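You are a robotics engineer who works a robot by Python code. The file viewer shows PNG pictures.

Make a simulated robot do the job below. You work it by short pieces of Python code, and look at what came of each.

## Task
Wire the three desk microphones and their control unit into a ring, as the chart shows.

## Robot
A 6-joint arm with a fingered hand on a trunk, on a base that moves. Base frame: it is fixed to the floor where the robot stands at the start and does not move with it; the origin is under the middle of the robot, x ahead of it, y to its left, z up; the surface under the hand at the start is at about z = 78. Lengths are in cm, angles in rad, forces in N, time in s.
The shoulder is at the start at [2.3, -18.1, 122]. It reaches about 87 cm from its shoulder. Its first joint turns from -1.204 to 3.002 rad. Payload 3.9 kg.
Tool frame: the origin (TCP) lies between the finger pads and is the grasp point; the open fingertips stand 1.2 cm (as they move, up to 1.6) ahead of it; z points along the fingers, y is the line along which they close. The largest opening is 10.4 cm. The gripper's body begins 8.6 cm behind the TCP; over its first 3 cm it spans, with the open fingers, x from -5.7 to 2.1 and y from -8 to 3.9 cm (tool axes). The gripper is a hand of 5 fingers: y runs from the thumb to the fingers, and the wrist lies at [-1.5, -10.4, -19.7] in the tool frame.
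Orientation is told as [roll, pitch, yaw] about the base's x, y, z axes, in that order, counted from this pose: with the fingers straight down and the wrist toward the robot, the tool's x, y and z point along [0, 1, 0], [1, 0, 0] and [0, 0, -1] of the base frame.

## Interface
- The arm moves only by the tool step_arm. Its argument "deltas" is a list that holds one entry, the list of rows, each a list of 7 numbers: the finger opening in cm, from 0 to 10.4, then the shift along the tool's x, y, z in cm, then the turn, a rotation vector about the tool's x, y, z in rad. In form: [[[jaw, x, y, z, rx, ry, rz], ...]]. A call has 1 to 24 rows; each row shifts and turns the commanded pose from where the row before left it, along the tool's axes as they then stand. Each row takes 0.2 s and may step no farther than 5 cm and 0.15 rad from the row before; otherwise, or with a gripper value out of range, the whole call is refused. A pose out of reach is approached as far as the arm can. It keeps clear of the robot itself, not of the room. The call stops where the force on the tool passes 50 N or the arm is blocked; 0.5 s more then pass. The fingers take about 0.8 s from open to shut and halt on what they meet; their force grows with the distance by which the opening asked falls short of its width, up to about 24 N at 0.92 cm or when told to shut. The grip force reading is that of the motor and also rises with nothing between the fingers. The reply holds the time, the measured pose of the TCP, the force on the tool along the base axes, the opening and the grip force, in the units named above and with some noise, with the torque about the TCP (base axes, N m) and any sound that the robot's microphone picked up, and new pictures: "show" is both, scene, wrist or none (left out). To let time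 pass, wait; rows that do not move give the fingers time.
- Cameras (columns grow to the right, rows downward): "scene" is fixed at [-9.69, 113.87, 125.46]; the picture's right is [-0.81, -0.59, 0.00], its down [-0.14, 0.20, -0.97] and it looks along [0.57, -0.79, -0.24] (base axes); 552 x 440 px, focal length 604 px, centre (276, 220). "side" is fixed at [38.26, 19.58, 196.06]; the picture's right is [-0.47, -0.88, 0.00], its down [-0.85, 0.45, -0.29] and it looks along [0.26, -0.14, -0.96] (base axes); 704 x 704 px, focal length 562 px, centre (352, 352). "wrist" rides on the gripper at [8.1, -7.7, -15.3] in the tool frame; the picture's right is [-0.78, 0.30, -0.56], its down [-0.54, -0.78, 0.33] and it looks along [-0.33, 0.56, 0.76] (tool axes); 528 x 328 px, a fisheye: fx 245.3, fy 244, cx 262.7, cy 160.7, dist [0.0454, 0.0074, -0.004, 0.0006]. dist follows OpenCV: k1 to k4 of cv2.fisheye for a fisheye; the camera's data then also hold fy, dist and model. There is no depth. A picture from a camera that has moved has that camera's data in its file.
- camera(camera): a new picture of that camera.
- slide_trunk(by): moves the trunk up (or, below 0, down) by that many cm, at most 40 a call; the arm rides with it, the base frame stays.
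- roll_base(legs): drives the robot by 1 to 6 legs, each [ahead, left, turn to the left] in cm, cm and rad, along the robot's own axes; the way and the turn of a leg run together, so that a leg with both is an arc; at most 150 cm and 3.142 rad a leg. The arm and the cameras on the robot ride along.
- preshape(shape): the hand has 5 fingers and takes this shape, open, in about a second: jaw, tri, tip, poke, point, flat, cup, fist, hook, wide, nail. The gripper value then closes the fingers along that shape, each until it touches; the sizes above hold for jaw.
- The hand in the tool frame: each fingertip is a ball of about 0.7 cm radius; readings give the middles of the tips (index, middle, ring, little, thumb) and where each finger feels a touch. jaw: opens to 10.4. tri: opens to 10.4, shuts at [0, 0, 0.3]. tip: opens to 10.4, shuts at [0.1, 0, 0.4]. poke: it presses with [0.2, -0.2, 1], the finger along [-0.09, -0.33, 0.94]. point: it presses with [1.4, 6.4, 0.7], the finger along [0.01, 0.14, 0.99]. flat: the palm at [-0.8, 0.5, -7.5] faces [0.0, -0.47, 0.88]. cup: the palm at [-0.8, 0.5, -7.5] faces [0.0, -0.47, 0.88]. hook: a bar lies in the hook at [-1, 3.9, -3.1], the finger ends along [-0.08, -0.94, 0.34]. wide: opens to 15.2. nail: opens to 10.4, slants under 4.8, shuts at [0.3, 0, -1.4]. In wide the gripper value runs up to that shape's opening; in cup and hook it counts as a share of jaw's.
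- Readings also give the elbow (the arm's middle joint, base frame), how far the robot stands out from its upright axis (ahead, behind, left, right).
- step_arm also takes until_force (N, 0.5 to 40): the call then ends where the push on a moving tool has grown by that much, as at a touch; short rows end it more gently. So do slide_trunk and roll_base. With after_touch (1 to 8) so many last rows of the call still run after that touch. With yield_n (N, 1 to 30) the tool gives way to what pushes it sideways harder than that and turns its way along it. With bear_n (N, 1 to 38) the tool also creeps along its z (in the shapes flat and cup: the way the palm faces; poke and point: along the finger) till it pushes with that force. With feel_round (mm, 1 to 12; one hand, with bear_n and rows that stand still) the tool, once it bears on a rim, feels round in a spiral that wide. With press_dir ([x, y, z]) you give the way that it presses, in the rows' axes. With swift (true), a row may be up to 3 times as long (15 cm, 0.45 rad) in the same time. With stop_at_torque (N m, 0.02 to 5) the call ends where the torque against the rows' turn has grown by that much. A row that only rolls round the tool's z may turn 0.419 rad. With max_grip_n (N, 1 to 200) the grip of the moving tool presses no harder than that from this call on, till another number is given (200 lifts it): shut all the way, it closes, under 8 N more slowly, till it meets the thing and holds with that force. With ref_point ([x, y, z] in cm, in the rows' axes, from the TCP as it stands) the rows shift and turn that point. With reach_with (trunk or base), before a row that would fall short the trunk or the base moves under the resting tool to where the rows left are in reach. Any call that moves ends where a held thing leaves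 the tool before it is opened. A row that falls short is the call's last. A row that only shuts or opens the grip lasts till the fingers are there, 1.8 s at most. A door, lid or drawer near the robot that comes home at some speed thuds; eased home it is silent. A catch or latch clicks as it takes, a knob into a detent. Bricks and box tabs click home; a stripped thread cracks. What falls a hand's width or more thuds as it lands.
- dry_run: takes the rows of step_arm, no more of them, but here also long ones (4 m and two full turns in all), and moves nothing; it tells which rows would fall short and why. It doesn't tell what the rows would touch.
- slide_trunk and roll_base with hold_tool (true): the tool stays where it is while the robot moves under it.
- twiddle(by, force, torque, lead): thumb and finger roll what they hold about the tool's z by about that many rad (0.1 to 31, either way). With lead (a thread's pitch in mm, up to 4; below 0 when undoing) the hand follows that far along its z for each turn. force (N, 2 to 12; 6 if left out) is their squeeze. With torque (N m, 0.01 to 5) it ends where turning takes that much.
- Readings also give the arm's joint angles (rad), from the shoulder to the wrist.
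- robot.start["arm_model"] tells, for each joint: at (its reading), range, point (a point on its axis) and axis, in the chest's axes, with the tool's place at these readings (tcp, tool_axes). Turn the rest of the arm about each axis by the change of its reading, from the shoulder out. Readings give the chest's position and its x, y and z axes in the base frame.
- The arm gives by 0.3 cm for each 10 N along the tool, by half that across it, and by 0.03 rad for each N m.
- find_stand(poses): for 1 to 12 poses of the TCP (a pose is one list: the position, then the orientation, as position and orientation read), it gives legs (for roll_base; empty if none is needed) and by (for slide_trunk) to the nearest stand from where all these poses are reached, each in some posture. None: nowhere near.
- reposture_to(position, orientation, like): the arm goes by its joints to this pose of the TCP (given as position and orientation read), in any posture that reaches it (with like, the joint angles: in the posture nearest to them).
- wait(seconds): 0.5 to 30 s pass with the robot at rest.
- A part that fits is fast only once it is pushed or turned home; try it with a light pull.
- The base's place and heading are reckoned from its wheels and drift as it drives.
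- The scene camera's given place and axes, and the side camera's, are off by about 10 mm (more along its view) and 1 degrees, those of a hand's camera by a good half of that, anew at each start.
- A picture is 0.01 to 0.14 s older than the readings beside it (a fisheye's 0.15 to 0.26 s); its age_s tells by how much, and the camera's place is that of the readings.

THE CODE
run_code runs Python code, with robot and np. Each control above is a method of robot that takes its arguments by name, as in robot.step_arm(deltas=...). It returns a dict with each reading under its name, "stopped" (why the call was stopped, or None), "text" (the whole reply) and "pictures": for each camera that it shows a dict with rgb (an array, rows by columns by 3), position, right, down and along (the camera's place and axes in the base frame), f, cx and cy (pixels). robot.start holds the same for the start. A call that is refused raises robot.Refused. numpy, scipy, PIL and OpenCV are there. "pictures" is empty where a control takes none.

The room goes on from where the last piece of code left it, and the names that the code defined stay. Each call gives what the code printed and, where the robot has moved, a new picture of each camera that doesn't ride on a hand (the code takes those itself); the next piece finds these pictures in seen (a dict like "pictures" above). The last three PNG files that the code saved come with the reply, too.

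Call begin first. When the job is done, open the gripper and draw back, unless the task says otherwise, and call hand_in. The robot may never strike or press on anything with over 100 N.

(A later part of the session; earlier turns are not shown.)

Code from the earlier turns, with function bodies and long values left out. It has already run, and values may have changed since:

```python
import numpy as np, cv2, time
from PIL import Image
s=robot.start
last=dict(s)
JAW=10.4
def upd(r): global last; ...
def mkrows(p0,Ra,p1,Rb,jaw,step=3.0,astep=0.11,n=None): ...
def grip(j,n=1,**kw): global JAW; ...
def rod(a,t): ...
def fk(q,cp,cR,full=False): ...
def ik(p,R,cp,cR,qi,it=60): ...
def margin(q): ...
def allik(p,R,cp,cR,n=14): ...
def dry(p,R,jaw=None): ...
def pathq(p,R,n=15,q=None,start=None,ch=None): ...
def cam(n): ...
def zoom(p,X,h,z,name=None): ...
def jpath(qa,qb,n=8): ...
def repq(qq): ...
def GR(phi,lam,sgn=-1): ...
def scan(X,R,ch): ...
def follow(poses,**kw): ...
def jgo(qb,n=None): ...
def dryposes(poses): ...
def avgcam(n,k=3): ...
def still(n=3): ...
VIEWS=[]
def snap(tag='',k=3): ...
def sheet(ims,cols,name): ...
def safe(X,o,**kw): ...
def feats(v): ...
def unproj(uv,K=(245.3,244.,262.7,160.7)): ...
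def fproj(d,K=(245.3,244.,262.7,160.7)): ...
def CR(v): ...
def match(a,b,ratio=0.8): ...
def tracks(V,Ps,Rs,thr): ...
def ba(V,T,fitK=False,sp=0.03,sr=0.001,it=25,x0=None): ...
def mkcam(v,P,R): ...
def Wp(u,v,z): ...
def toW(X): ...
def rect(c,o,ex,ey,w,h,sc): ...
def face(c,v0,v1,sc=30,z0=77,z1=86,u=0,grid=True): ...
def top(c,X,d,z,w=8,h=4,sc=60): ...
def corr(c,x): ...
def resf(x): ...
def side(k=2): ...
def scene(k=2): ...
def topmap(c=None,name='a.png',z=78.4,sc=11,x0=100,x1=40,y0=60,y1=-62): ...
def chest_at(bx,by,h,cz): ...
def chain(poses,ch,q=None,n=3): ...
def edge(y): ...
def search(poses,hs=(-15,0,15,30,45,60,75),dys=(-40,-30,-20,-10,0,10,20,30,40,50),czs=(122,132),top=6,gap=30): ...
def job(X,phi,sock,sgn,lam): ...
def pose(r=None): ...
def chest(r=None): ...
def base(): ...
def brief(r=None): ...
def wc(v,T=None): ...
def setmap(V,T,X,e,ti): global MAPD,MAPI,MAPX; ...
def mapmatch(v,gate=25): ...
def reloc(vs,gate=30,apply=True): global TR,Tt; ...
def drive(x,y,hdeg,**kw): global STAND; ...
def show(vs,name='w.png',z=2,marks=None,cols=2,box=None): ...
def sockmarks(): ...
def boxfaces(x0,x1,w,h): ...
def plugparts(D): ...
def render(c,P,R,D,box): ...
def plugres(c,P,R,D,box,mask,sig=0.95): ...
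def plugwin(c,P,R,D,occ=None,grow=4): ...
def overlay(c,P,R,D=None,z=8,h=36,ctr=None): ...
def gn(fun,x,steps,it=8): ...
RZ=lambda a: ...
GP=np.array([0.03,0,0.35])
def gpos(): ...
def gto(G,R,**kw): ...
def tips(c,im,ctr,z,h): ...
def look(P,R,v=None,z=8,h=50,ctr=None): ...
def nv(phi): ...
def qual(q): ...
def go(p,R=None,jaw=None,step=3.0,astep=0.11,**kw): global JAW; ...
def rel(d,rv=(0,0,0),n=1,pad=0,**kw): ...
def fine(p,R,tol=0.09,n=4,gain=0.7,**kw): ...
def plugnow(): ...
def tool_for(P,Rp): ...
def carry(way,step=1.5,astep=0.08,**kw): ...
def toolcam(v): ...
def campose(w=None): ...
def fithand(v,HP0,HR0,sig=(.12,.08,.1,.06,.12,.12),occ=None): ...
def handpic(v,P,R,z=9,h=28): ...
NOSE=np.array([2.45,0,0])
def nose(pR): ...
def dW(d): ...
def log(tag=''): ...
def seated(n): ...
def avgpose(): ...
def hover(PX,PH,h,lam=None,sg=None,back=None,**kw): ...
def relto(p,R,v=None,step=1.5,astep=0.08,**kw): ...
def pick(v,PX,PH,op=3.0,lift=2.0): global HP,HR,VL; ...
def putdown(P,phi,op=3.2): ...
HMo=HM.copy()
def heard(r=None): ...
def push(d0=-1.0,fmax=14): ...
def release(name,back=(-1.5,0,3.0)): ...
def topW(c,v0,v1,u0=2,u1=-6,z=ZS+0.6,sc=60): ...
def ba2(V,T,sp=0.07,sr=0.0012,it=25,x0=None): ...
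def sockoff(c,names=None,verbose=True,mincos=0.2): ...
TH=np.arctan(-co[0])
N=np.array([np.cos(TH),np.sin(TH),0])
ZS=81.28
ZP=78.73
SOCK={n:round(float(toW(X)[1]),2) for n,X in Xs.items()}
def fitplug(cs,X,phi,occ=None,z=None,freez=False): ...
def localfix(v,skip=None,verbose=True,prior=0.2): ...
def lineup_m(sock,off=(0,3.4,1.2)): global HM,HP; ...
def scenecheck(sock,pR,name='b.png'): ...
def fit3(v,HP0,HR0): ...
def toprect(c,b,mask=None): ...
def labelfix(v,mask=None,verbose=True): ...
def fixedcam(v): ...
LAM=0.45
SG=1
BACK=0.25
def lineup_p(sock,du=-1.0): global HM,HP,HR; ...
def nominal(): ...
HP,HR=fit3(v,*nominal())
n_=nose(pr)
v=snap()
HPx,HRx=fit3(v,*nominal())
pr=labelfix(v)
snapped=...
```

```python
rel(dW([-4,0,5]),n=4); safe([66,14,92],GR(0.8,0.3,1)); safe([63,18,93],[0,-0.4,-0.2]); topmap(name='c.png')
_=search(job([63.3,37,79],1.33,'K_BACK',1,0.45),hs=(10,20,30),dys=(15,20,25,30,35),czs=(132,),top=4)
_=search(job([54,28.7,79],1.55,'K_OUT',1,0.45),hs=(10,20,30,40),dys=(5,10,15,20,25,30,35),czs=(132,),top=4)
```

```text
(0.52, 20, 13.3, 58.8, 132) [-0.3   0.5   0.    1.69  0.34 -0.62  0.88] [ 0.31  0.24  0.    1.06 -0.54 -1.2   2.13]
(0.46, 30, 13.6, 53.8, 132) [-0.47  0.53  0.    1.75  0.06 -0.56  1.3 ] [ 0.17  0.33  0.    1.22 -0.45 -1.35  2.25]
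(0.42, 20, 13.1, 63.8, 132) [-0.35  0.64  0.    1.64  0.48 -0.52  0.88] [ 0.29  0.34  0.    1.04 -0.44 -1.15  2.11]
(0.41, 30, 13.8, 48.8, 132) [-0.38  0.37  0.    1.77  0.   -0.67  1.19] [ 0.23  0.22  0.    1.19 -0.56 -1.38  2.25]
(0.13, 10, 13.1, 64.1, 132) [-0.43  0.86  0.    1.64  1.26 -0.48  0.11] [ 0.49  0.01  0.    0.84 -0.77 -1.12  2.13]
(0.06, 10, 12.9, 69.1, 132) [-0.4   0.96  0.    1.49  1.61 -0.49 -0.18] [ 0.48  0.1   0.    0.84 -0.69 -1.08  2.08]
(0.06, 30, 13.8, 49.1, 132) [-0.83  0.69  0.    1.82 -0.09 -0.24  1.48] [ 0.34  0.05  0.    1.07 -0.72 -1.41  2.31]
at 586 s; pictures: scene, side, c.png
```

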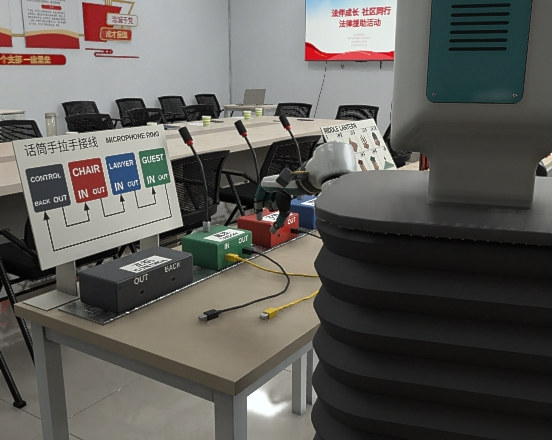

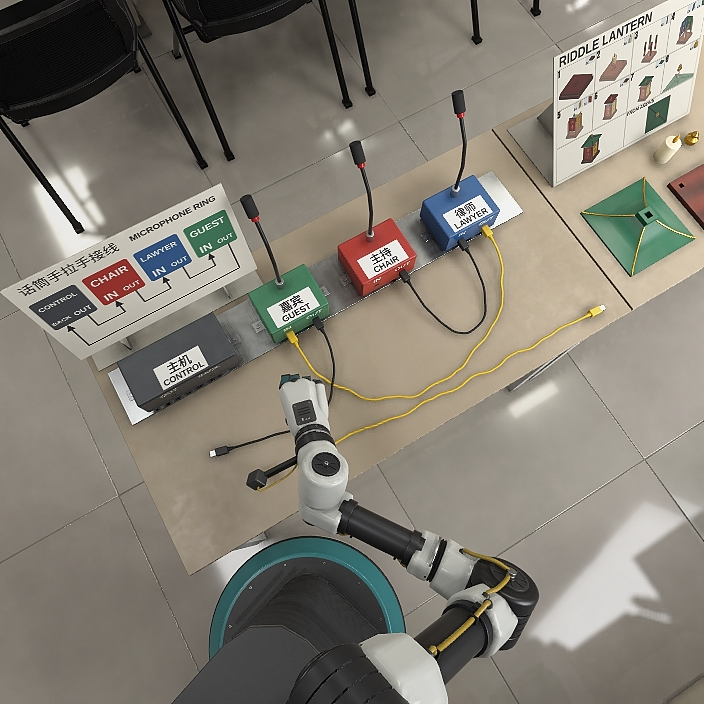

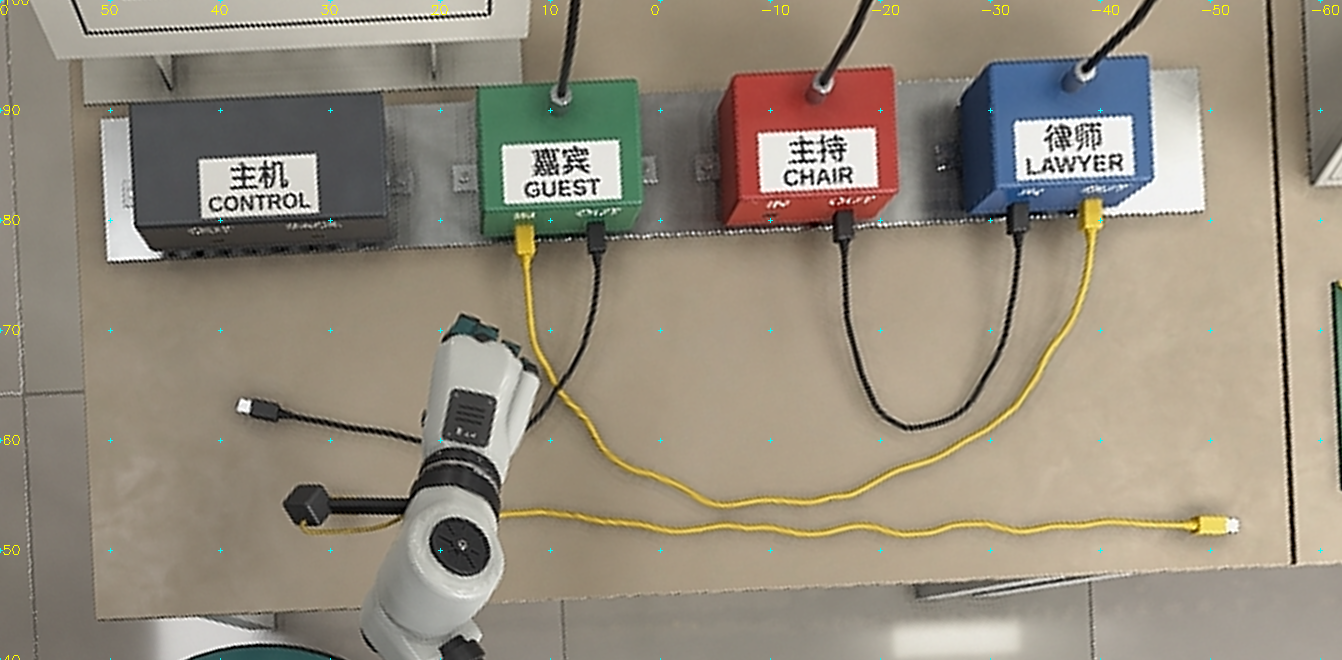

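```python
drive(13.3,58.8,20)
safe([66,26,92],[0,-0.4,-0.3]); v=snap(); reloc([v]); sockoff(wc(v),['K_OUT','K_BACK']); print(base()); labelfix(v,HMo)
PX,PH=np.array([62.6,35.8,ZP]),1.39; LAM=0.45; SG=1; BACK=0.2
gto([63,32,88],GR(PH,LAM,SG)); print(hover(PX,PH,4.5,back=2.5)); v=snap(); brief(); PX,PH=fitplug([wc(v)],PX,PH); print(toW(PX))
Image.fromarray(look(PX,RZ(PH))).save('a.png')
```

```text
base [12.945 58.881  0.34 ]
t 587.0 p [61.26 32.14 93.16] W [-16.35  32.91  93.16] o [-0.005 -0.4   -0.202] F [-0.1, 0.1, -0.1] T [-0.06, 0.0, -0.04] w 3.45 g 0.0 stop None q [-0.53  0.65  0.    2.09 -0.42 -0.9   1.26]
reloc n [211] near [113] med 0.06 d [ 0.217 -0.132 -0.009] [-0.2 -1.   0.6]
    K_OUT dv 0.001 dz 0.006 snr 21 dist 31 cos 0.70
    K_BACK dv -0.012 dz 0.020 snr 22 dist 32 cos 0.68
[13.236 58.685  0.341]
labelfix ['K'] du,dv,dz [ 0.01 -0.01 -0.01] [-0.1  0.1  0. ] rms 0.03
True
t 591.6 p [62.02 33.2  83.48] W [-15.55  33.93  83.48] o [ 0.449 -0.001 -0.177] F [-0.15, -0.1, -0.01] T [-0.01, -0.01, -0.02] w 3.45 g 0.0 stop None q [-0.45  0.76  0.    1.84  0.45 -0.57  1.02]
plug [62.866 35.812  1.391 78.73 ] rms 7.0
[-14.584  36.502  78.73 ]
at 592 s; pictures: scene, side, a.png
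```

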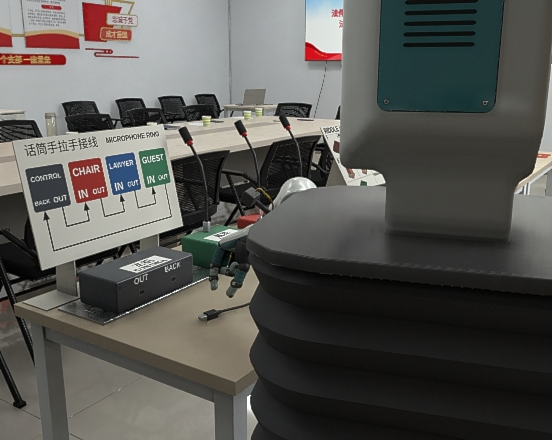

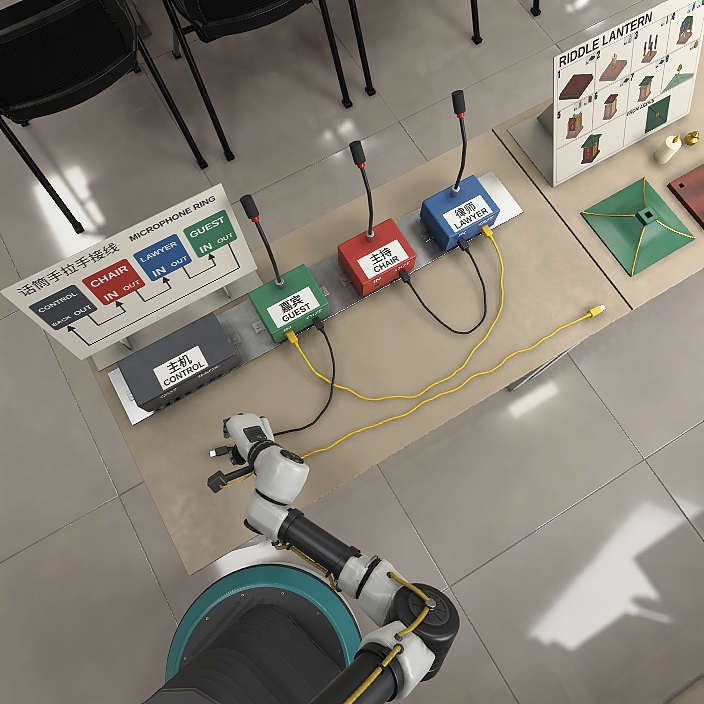

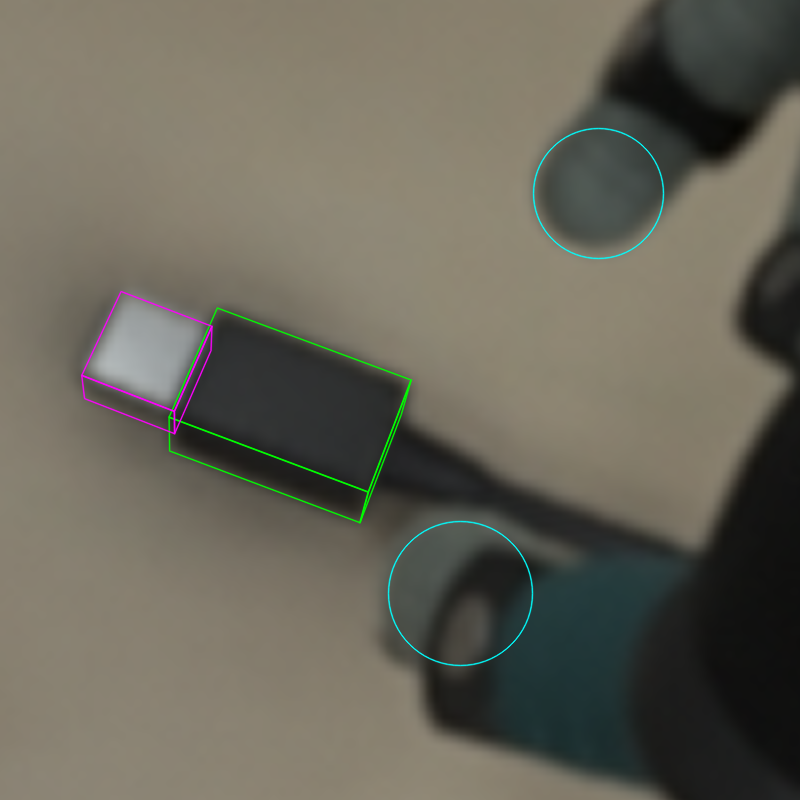

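```python
if pick(v,PX,PH,op=3.0,lift=2.5):
    if carry([([66,34.5,81.5],0.95),([68,32.5,81.5],0.5),(Wp(-8.5,SOCK['K_BACK'],ZS),TH)]):
        grip(0,8); v=lineup_p('K_BACK'); show([VIEWS[-2]],marks=sockmarks())
```

```text
STOP stopped in row 12: the force on the tool changed by as much as was asked; the commanded pose now lies on the row's line, as far along as the tool got
touch G z [62.77 35.44 79.01] [None, None, None, None, [-0.58, -2.5, 1.11]] [0.4, -0.2, 0.7]
t 602.0 p [62.78 35.23 79.19] W [-14.7   35.93  79.19] o [ 0.449 -0.001 -0.177] F [-0.14, -0.13, 0.17] T [0.0, 0.04, 0.02] w 1.37 g 17.6 stop None q [-0.32  0.58  0.    1.71  0.46 -0.6   0.8 ]
    {'touch': [[0.1, 0.78, 0.27], None, None, None, [0.05, -0.83, 0.27]]}
[0.07, 1.14, 0.28] [0.02, -1.34, 0.24]
HP from table [ 0.33 -0.02  0.68]
t 604.2 p [62.86 35.34 81.62] W [-14.61  36.04  81.62] o [ 0.449 -0.001 -0.177] F [-0.15, -0.44, -0.31] T [-0.05, 0.02, 0.01] w 0.99 g 17.9 stop None q [-0.36  0.63  0.    1.79  0.45 -0.63  0.89]
    {'touch': [[0.12, 0.79, 0.4], None, None, None, [0.05, -0.74, 0.22]]}
HP nominal [ 0.13 -0.03  0.71] [0.03, 1.2, 0.47] [0.18, -1.29, 0.31]
  at [66.  34.5 81.5] 0.95 [0.3, 0.5, -0.9] 0.98 18.0
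  at [68.  32.5 81.5] 0.5 [0.2, -0.5, -0.5] 0.98 17.7
  at [69.2 30.4 81.3] 0.04 [0.4, 0.8, 0.8] 0.98 18.0
in-hand [ 0.177 -0.14  -0.002] rms 12.0 nose side -0.15
localfix {'K_OUT': [-0.05, -0.18, 15.28], 'K_BACK': [-0.13, -0.11, 17.37]} -> du,dv,dz [ 0.09  0.06 -0.04] [ 0.5 -0.1 -0.8]
labelfix ['G', 'K'] du,dv,dz [0.05 0.02 0.04] [ 2.8 -2.1 -0.3] rms 0.09
[-5.991 30.527 81.31 ] [-5.997 30.527 81.247] yaw -0.006
t 614.6 p [73.68 30.55 81.9 ] W [-4.01 30.77 81.9 ] o [ 0.451 -0.002 -1.52 ] F [-0.07, -0.09, -0.3] T [0.0, 0.02, 0.0] w 0.98 g 18.1 stop None q [ 0.22  0.24  0.    1.23 -0.54 -1.27  2.1 ]
    {'touch': [[0.14, 0.79, 0.44], None, None, None, [0.03, -0.83, 0.31]]}
in-hand [ 0.172 -0.139  0.003] rms 12.8 nose side -0.13
labelfix ['G', 'K'] du,dv,dz [-0.03 -0.1   0.05] [ 3.  -2.1  0.3] rms 0.14
nose by label [-1.009 30.812 81.321] by readings [-1.025 30.854 81.286] [0.03, 1.2, 0.47] [-0.05, -1.24, 0.36]
at 615 s; pictures: scene, side, b.png, a.png, w.png
```

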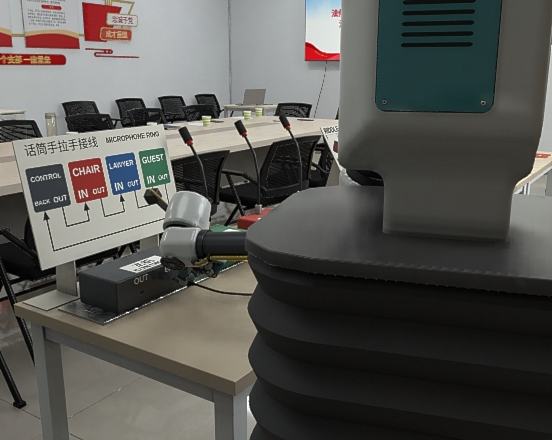

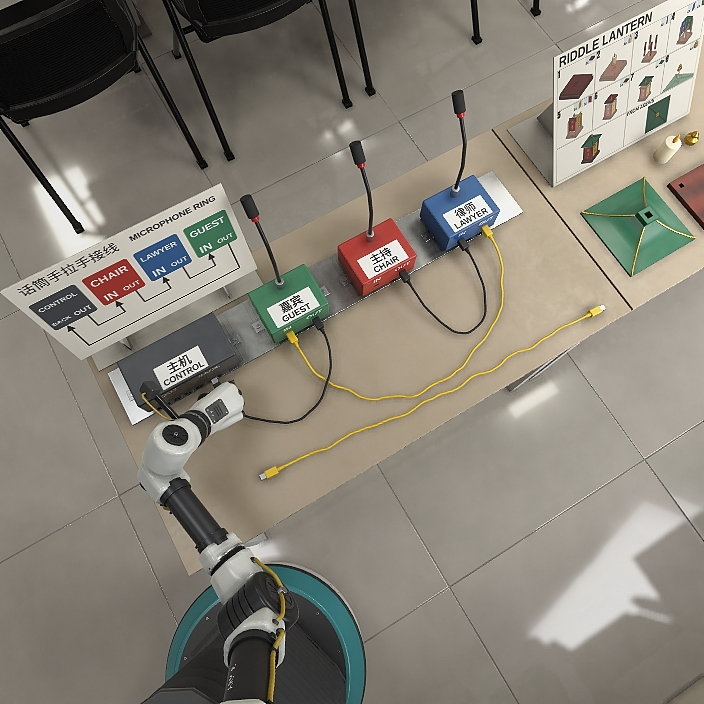

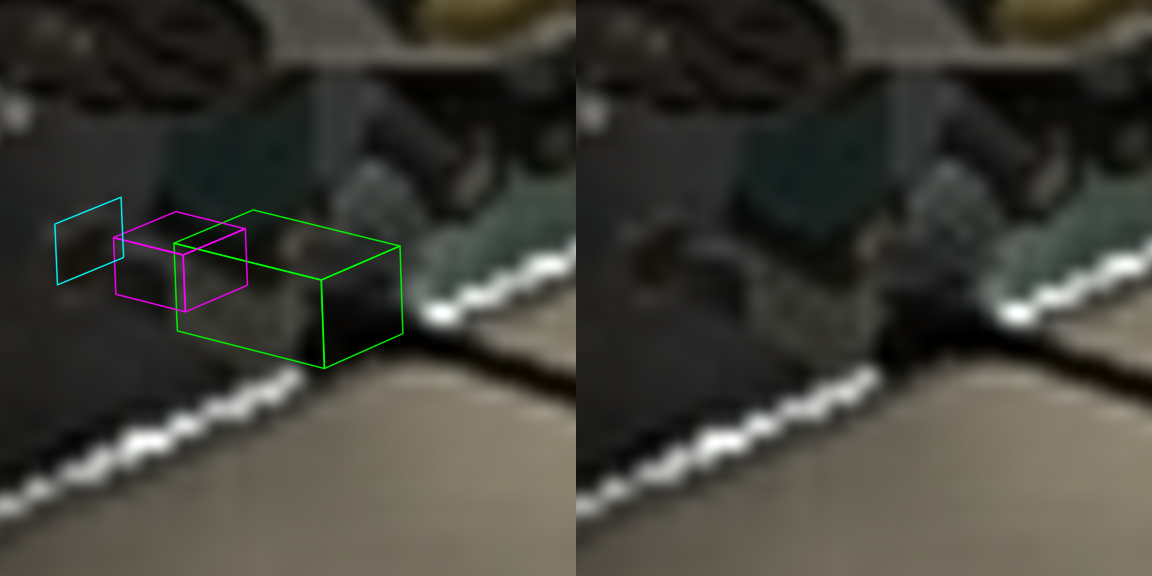

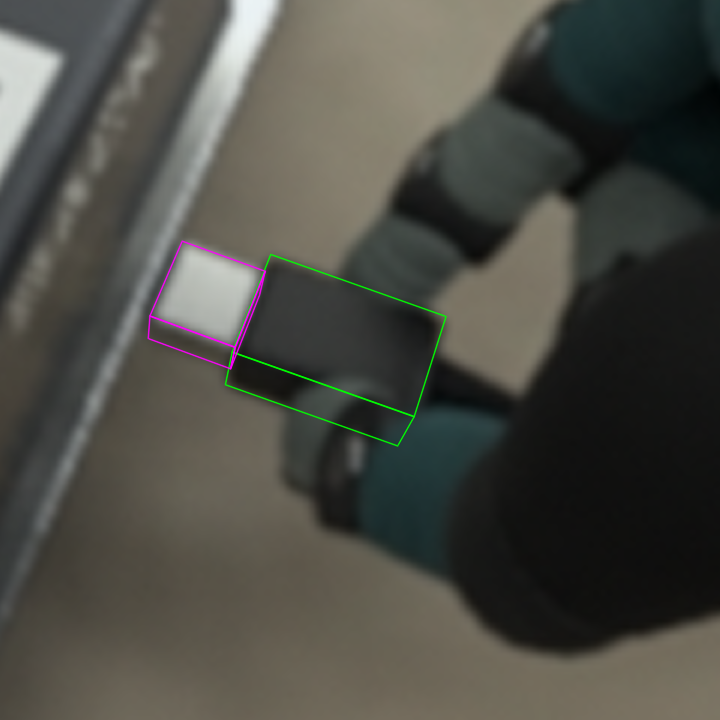

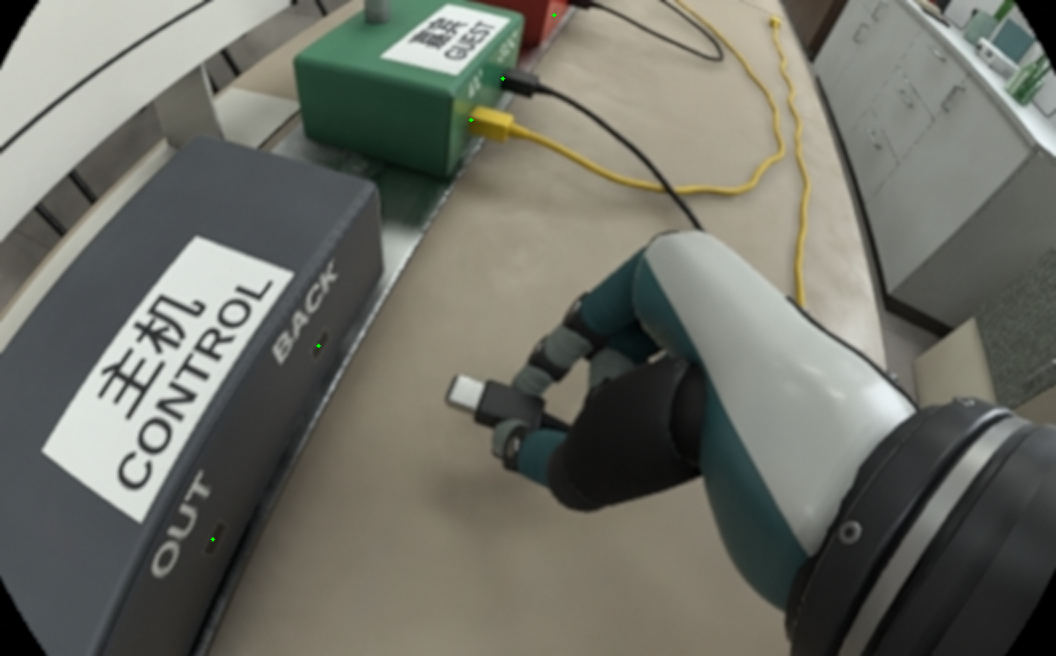

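```python
rel(dW([0,0.0,-0.06]))
if push(-1.0,fmax=17): release('K_BACK',back=(-3.0,0,3.5))
```

```text
near nose [-0.06 30.9  81.15] F [-0.  -0.3 -0.1] T [-0.06, -0.01, -0.02] g 17.8 w 0.98 tips [0.03, 1.2, 0.47] [-0.05, -1.24, 0.36]  touch [0, 4]
0 nose [-0.01 30.85 81.18] F [-1.3  0.1  0.2] T [-0.01, 0.03, 0.03] g 18.0 w 1.07 tips [0.03, 1.2, 0.47] [-0.05, -1.24, 0.36]  touch [0, 4]
1 nose [ 0.07 30.92 81.23] F [-3.7 -0.3 -0. ] T [0.02, -0.01, 0.04] g 17.8 w 1.07 tips [0.03, 1.2, 0.47] [-0.05, -1.24, 0.36]  touch [0, 4]
2 nose [ 0.1  30.9  81.22] F [-4.6 -0.7  0.2] T [0.0, -0.01, 0.05] g 17.6 w 1.08 tips [0.03, 1.2, 0.47] [-0.05, -1.24, 0.36]  touch [0, 4]
on the rim? -0.03812648667336438
at 619 s; pictures: scene, side
```

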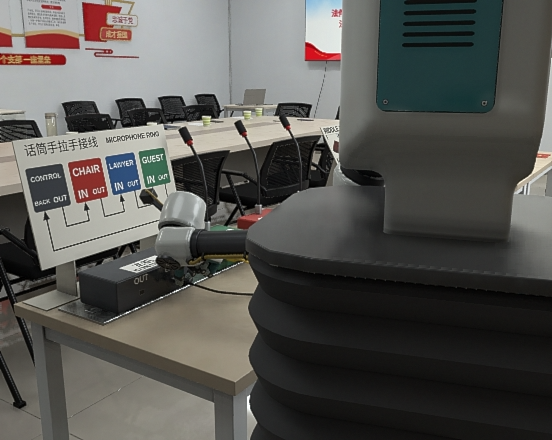

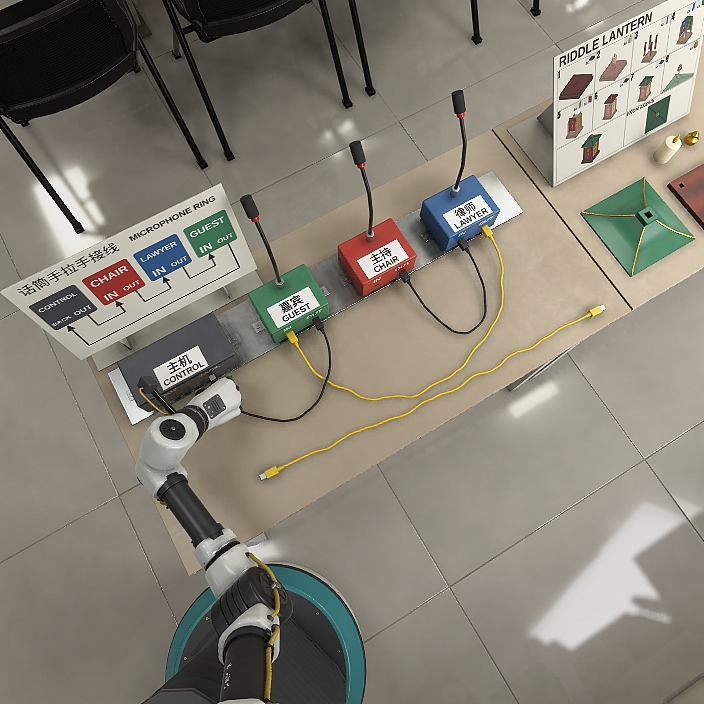

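```python
v=snap(); HP,HR=fit3(v,*nominal()); pr=labelfix(v); print(nose(pr),last['touch'],last['fingertips']); scenecheck('K_BACK',pr); Image.fromarray(handpic(v,HP,HR,h=50,z=8)).save('a.png')
rel(-0.8*N,n=3,pad=2); log('back'); v=snap(); HP,HR=fit3(v,*nominal()); pr=labelfix(v); print(nose(pr))
sc_=scene(12); im=zoom(sc_,Wp(-0.8,SOCK['K_BACK'],ZS),12,36).astype(float); Image.fromarray(np.clip((im-15)*4,0,255).astype(np.uint8)).save('c.png')
```

```text
in-hand [ 0.073 -0.122  0.031] rms 14.8 nose side -0.05
labelfix ['G', 'K'] du,dv,dz [-0.08 -0.11 -0.06] [ 2.1 -1.7 -1.1] rms 0.17
[-0.06  30.911 81.154] [[0.11, 0.78, 0.44], None, None, None, [-0.06, -0.85, 0.35]] [[0.03, 1.2, 0.47], [-0.73, -0.12, -5.86], [-2.48, -0.53, -6.64], [-3.65, -0.4, -7.14], [-0.05, -1.24, 0.36]]
back nose [-0.51 31.05 81.11] F [ 0.1  0.2 -0.2] T [0.02, -0.03, 0.02] g 17.8 w 1.12 tips [0.03, 1.2, 0.47] [0.34, -1.35, 0.32]  touch [0, 4]
in-hand [ 0.144 -0.15  -0.099] rms 15.6 nose side -0.39
labelfix ['G', 'K'] du,dv,dz [-0.11 -0.11  0.05] [ 2.2 -1.9 -0.6] rms 0.16
[-0.404 30.619 81.221]
at 621 s; pictures: scene, side, b.png, a.png, c.png
```

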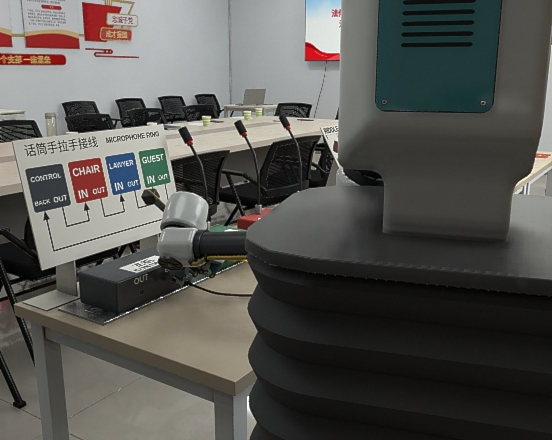

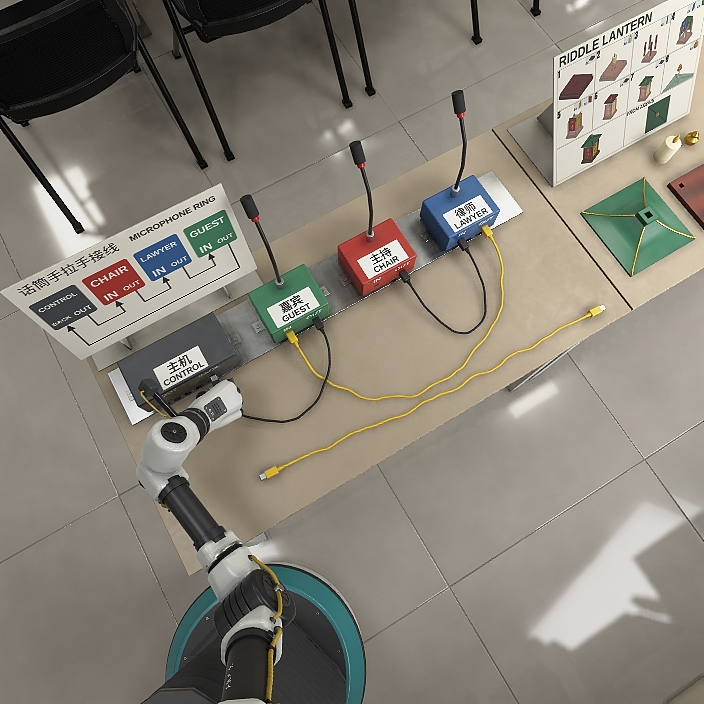

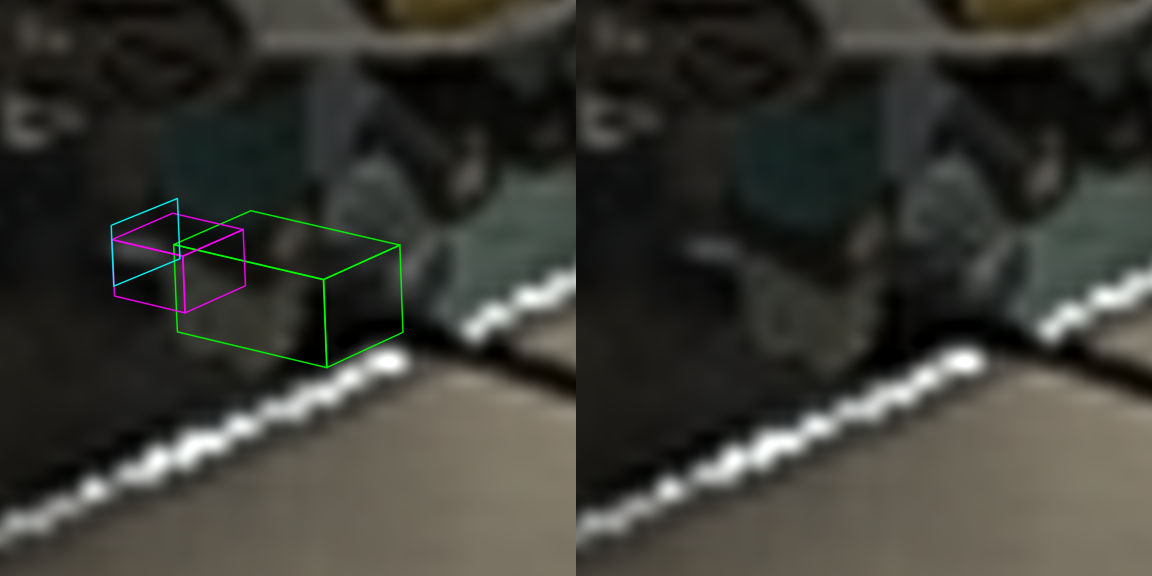

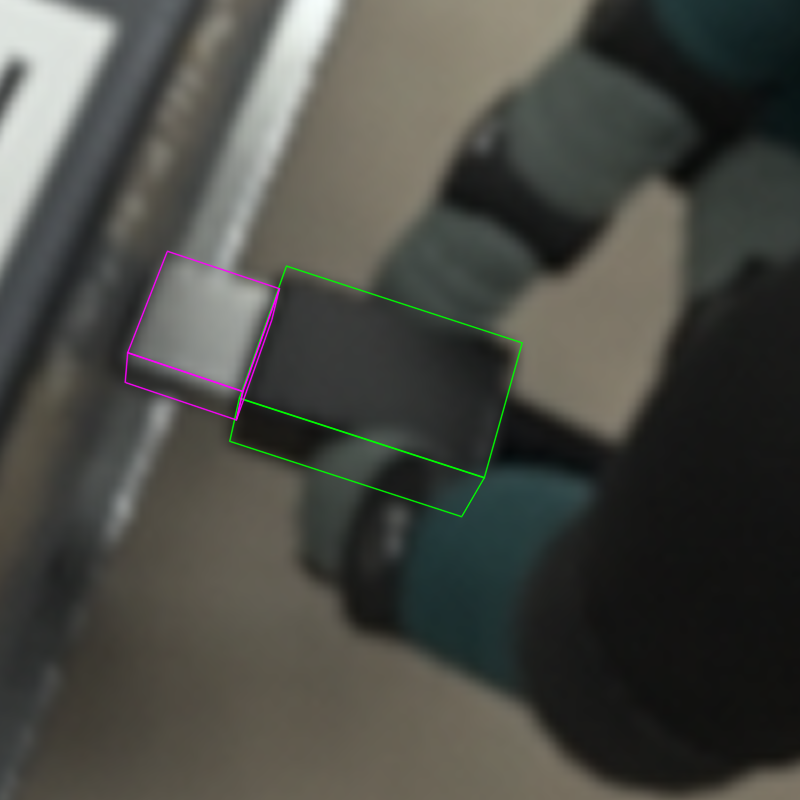

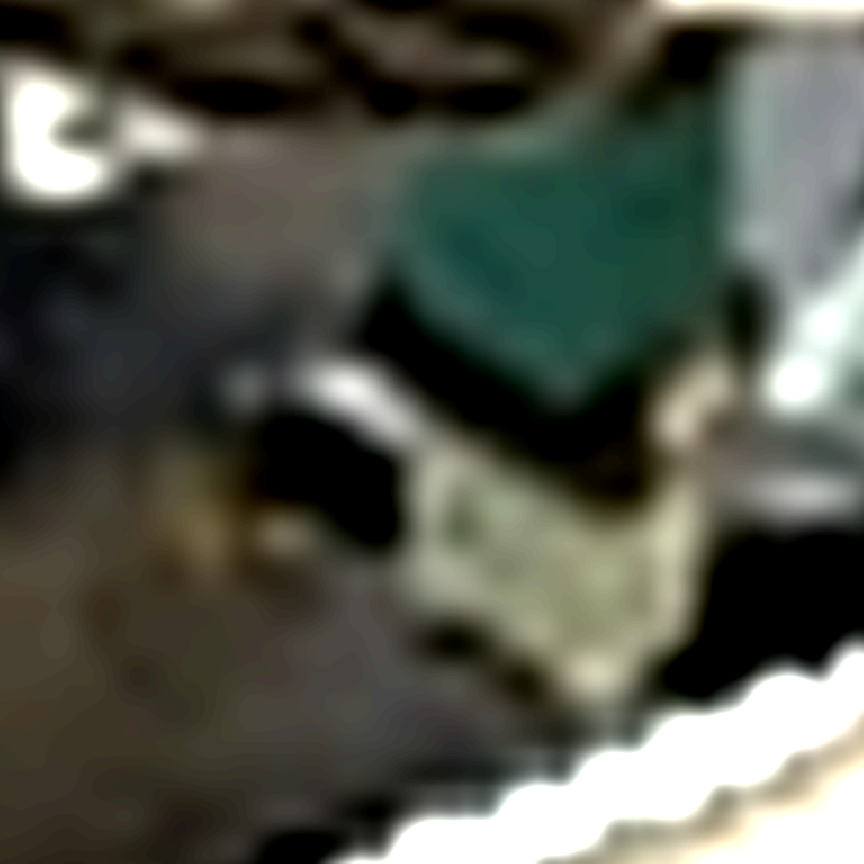

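```python
def nominal():
    HR=GR(0,LAM,SG).T; t=(np.array(last['fingertips'][0])+last['fingertips'][4])/2
    return GP+[t[0]-0.06,0,0.7*(t[2]-0.27)]+HR@[BACK+0.05,0,-0.28]+[0,-0.03,0],HR
def measure(k=2):
    global HP,HR
    v=snap(k=k); HP,HR=fit3(v,*nominal()); pr=labelfix(v); n_=nose(pr); Rp=pr[1]@HR; print('  nose',n_.round(2),'yaw %.3f'%(np.arctan2(Rp[1,0],Rp[0,0])-TH),last['fingertips'][0],last['fingertips'][4]); return n_
def aim(sock,du=-0.35,dz=0.0,dv=0.0):
    for i in range(4):
        n_=measure(); e=np.array([du,SOCK[sock]+dv,ZS+dz])-n_
        if np.hypot(e[1],e[2])<0.07: return n_
        rel(dW(e),pad=3)
    return measure()
grip(0,10); n_=aim('K_BACK',dz=0.03)
if push(n_[0],fmax=17): release('K_BACK',back=(-3.0,0,3.5))
```

```text
in-hand [ 0.18  -0.184 -0.051] rms 15.2 nose side -0.31
labelfix ['G', 'K'] du,dv,dz [-0.11 -0.12  0.05] [ 2.3 -1.9 -0.6] rms 0.16
  nose [-0.44 30.7  81.1 ] yaw -0.045 [0.03, 1.2, 0.47] [-0.07, -1.28, 0.29]
in-hand [ 0.115 -0.132  0.019] rms 13.3 nose side -0.08
labelfix ['G', 'K'] du,dv,dz [ 0.01 -0.09 -0.05] [ 3.  -1.8 -1.6] rms 0.16
  nose [-0.46 30.96 81.37] yaw 0.025 [0.03, 1.2, 0.47] [-0.07, -1.28, 0.29]
in-hand [ 0.13 -0.15  0.  ] rms 15.0 nose side -0.15
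labelfix ['G', 'K'] du,dv,dz [-0.05 -0.04  0.  ] [ 2.3 -2.   0.1] rms 0.17
  nose [-0.29 30.77 81.3 ] yaw 0.005 [0.03, 1.2, 0.47] [-0.07, -1.28, 0.29]
0 nose [-0.18 30.85 81.26] F [ 0.2  0.  -0.5] T [0.02, -0.01, 0.05] g 17.8 w 1.12 tips [0.03, 1.2, 0.47] [-0.07, -1.28, 0.29]  touch [0, 4]
1 nose [-0.08 30.86 81.2 ] F [-1.2  0.1  0.2] T [0.0, 0.02, -0.01] g 18.3 w 1.12 tips [0.03, 1.2, 0.47] [-0.07, -1.28, 0.29]  touch [0, 4]
2 nose [ 0.11 30.74 81.34] F [-2.8 -0.5 -0. ] T [0.01, 0.02, -0.01] g 18.1 w 1.12 tips [0.03, 1.2, 0.47] [-0.07, -1.28, 0.29]  touch [0, 4]
3 nose [ 0.1  30.85 81.26] F [-4.4 -0.6  0.5] T [-0.03, -0.03, 0.01] g 18.4 w 1.13 tips [0.03, 1.2, 0.47] [-0.13, -1.32, 0.21]  touch [0, 4]
4 nose [ 0.07 30.75 81.15] F [-6.3 -1.9 -0.2] T [-0.02, 0.05, 0.04] g 17.5 w 1.13 tips [0.03, 1.2, 0.47] [-0.13, -1.32, 0.21]  touch [0, 4]
on the rim? 0.06179609026161703
at 632 s; pictures: scene, side
```

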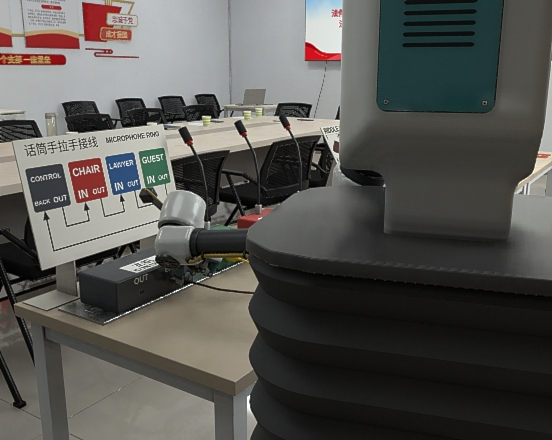

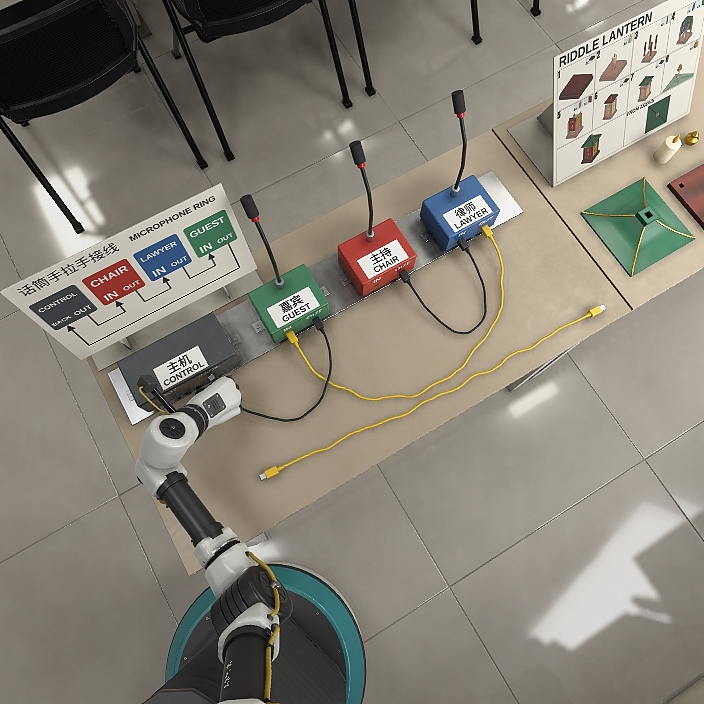

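```python
rel(-0.3*N,pad=3); log('ease'); measure()
def feel(mm=3,bear=6):
    R=campose()[1]; r=upd(robot.step_arm(deltas=[[[JAW,0,0,0,0,0,0]]*2],bear_n=bear,feel_round=mm,press_dir=[float(x) for x in R.T@N]))
    print([l for l in r['text'].split('\n') if l.split(':')[0] not in s and not l.startswith('joints')]); log('felt')
feel(); n_=measure(); Image.fromarray(handpic(VIEWS[-1],HP,HR,h=50,z=8)).save('a.png'); scenecheck('K_BACK',labelfix(VIEWS[-1]))
```

```text
ease nose [ 0.06 30.83 81.16] F [-4.5  0.7 -0. ] T [-0.01, 0.03, 0.05] g 17.8 w 1.11 tips [0.03, 1.2, 0.47] [0.07, -1.29, 0.28]  touch [0, 4]
in-hand [ 0.023 -0.109  0.05 ] rms 14.9 nose side 0.01
labelfix ['G', 'K'] du,dv,dz [-0.1  -0.06  0.05] [ 2.5 -2.1  0.2] rms 0.18
  nose [-0.05 30.96 81.23] yaw 0.057 [0.03, 1.2, 0.47] [0.07, -1.29, 0.28]
['mean force: [-2.85, 0.11, -0.28]', 'touch: [[0.11, 0.8, 0.39], -, -, -, [0.1, -0.74, 0.32]]', 'the tool went since the first touch: [0.6, 0.08, -0.2]', 'stopped in row 2: it sank and bears again, or is held from two sides; the commanded pose is now the measured one']
felt nose [ 0.56 30.94 81.07] F [-2.8  0.2 -0.3] T [0.01, -0.02, 0.01] g 18.2 w 1.1 tips [0.03, 1.2, 0.47] [0.12, -1.3, 0.22]  touch [0, 4]
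in-hand [ 0.018 -0.184 -0.017] rms 19.1 nose side -0.23
labelfix ['G', 'K'] du,dv,dz [-0.02 -0.12 -0.02] [ 2.6 -1.6 -0.9] rms 0.21
  nose [ 0.55 30.62 81.04] yaw -0.058 [0.03, 1.2, 0.47] [0.12, -1.3, 0.22]
labelfix ['G', 'K'] du,dv,dz [-0.02 -0.12 -0.02] [ 2.6 -1.6 -0.9] rms 0.21
at 638 s; pictures: scene, side, a.png, b.png
```

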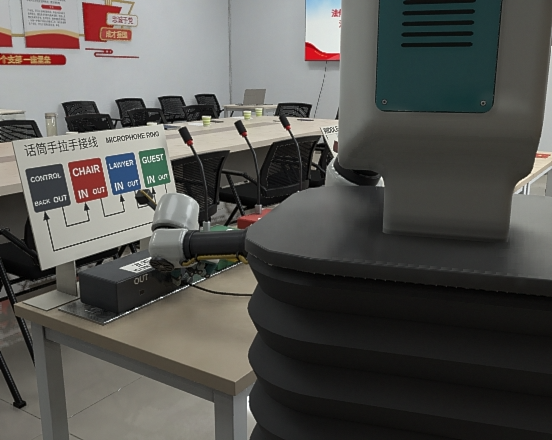

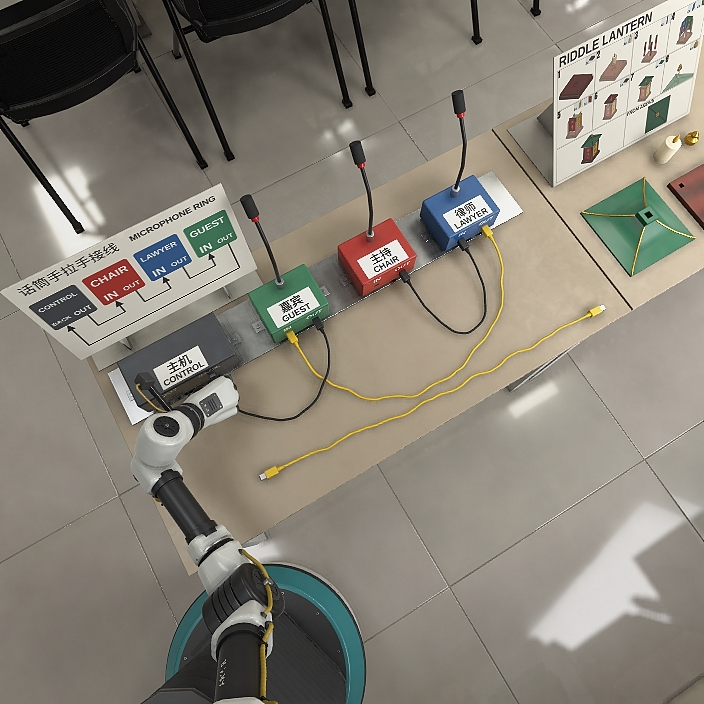

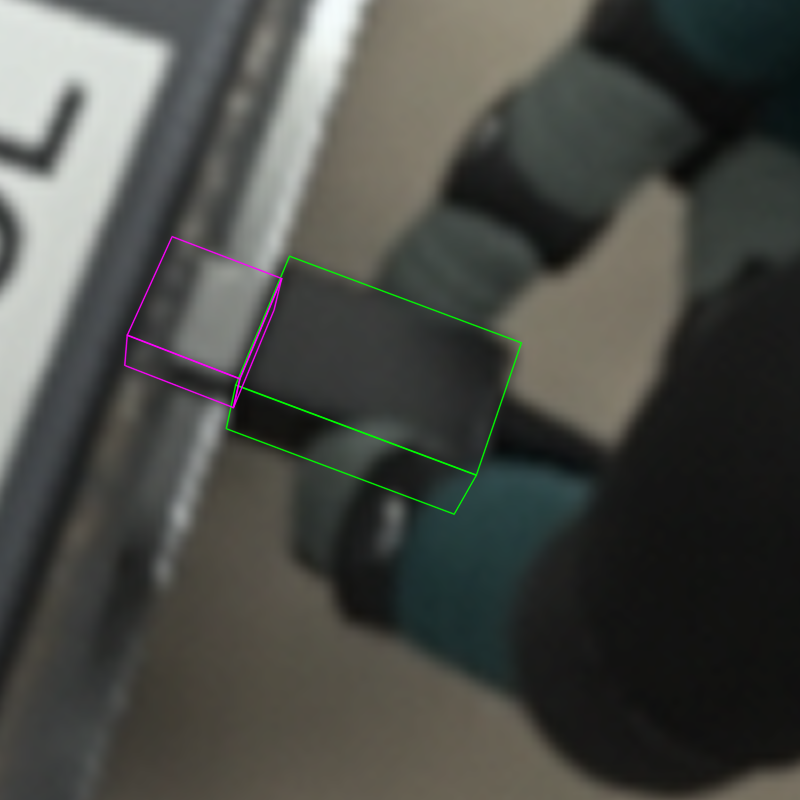

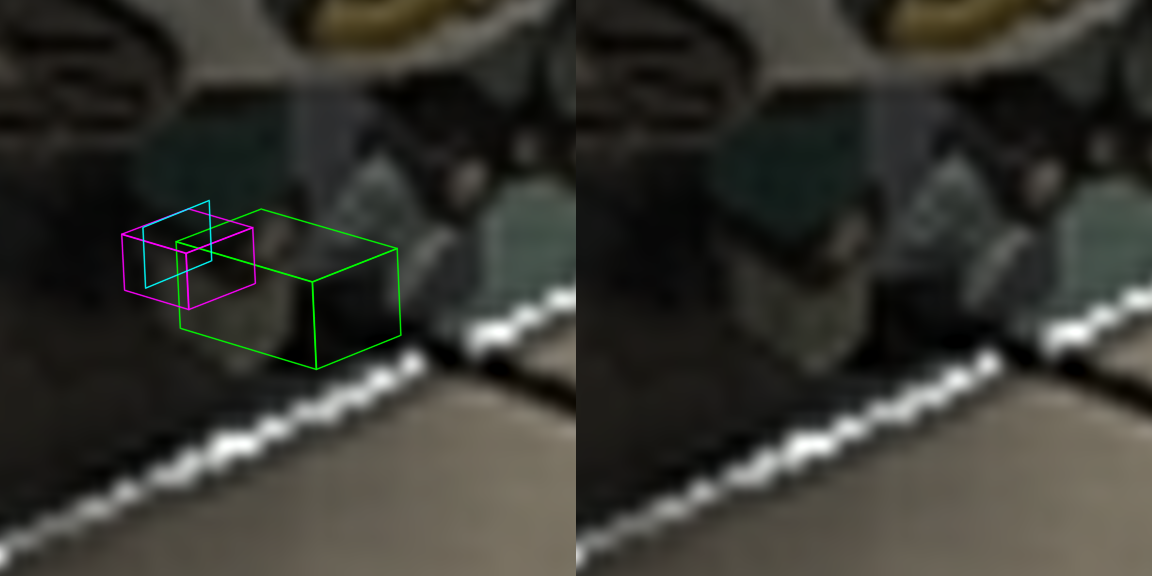

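```python
def push_in(fmax=19):
    F=np.zeros(3)
    for i in range(22):
        rel(dW([0.15,np.clip(0.03*F[1],-.06,.06),np.clip(0.03*(F[2]+0.08*F[0]),-.06,.06)]),pad=3); F=log(i)
        if heard(): print('HEARD',heard()); rel(0.12*N,pad=3); log('home'); return True
        if F[0]<-fmax or np.hypot(F[1],F[2])>6: print('limit'); return False
if push_in(): release('K_BACK',back=(-3.0,0,3.5))
```

```text
0 nose [ 0.6  30.67 81.05] F [-2.7 -0.4  1.5] T [-0.01, 0.0, -0.02] g 18.0 w 1.1 tips [0.03, 1.2, 0.47] [0.06, -1.31, 0.23]  touch [0, 4]
1 nose [ 0.69 30.48 81.06] F [-3.4 -0.6  0.4] T [0.0, 0.0, -0.03] g 18.2 w 1.09 tips [0.03, 1.2, 0.47] [0.06, -1.31, 0.23]  touch [0, 4]
2 nose [ 0.75 30.48 81.15] F [-5.6 -0.9  0.9] T [0.02, -0.02, -0.02] g 18.3 w 1.1 tips [0.03, 1.2, 0.47] [-0.08, -1.3, 0.2]  touch [0, 4]
3 nose [ 0.79 30.52 80.97] F [-7.8 -0.5  1.4] T [0.02, 0.0, 0.01] g 17.9 w 1.12 tips [0.03, 1.2, 0.47] [-0.16, -1.08, 0.31]  touch [0, 4]
4 nose [ 0.79 30.39 81.05] F [-8.7 -0.4  1.1] T [-0.02, 0.06, 0.01] g 17.6 w 1.12 tips [0.03, 1.2, 0.47] [-0.16, -1.08, 0.31]  touch [0, 4]
5 nose [ 0.85 30.45 80.97] F [-9.7  0.3  2. ] T [0.01, -0.03, -0.02] g 17.9 w 1.09 tips [0.03, 1.2, 0.47] [-0.18, -1.26, 0.31]  touch [0, 4]
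6 nose [ 1.11 30.45 81.06] F [-11.2   0.2   0.6] T [0.0, 0.05, 0.04] g 17.5 w 1.08 tips [0.23, 1.18, 0.39] [-0.11, -1.21, 0.2]  touch [0, 4]
7 nose [ 1.25 30.7  81.05] F [-9.6  1.1  0.4] T [0.02, 0.01, 0.03] g 17.9 w 1.14 tips [0.23, 1.18, 0.39] [0.14, -1.29, 0.33] ['heard: snap'] touch [0, 4]
HEARD ['heard: snap']
home nose [ 1.29 30.68 81.02] F [-9.4  1.6  1.6] T [0.0, 0.03, 0.11] g 18.0 w 1.14 tips [0.23, 1.18, 0.39] [0.14, -1.29, 0.33]  touch [0, 4]
ease nose [ 1.41 30.58 80.94] F [-5.6  1.4  0.4] T [-0.02, -0.01, 0.11] g 18.2 w 1.12 tips [0.09, 1.17, 0.39] [0.17, -1.29, 0.21]  touch [0, 4]
ease nose [ 1.4  30.58 81.13] F [ 0.2  1.5 -0.2] T [-0.05, -0.01, 0.13] g 17.5 w 1.1 tips [0.09, 1.17, 0.39] [0.27, -1.31, 0.35]  touch [0, 4]
ease nose [ 1.34 30.6  81.15] F [ 3.3  1.6 -2.4] T [-0.06, 0.04, 0.1] g 18.3 w 1.1 tips [0.09, 1.17, 0.39] [0.35, -1.31, 0.3]  touch [0, 4]
rest nose [ 1.32 30.52 81.18] F [ 2.4  1.3 -2.3] T [-0.01, -0.02, 0.07] g 18.5 w 1.1 tips [0.09, 1.17, 0.39] [0.27, -1.35, 0.33]  touch [0, 4]
open nose [ 1.22 30.52 81.18] F [ 0.8  0.3 -0.5] T [-0.04, -0.02, 0.0] g 0.1 w 3.23 tips [-0.04, 2.41, 0.45] [0.0, -2.39, 0.36]  touch []
t 654.6 p [73.07 30.53 85.36] W [-4.63 30.76 85.36] o [ 0.451 -0.012 -1.568] F [0.01, -0.08, -0.22] T [0.01, 0.01, 0.0] w 3.21 g 0.1 stop None q [ 0.22  0.24  0.    1.34 -0.53 -1.4   2.08]
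labelfix ['G', 'K'] du,dv,dz [-0.12 -0.13  0.  ] [ 2.1 -0.8 -0.9] rms 0.12
at 655 s; pictures: scene, side, a.png
```

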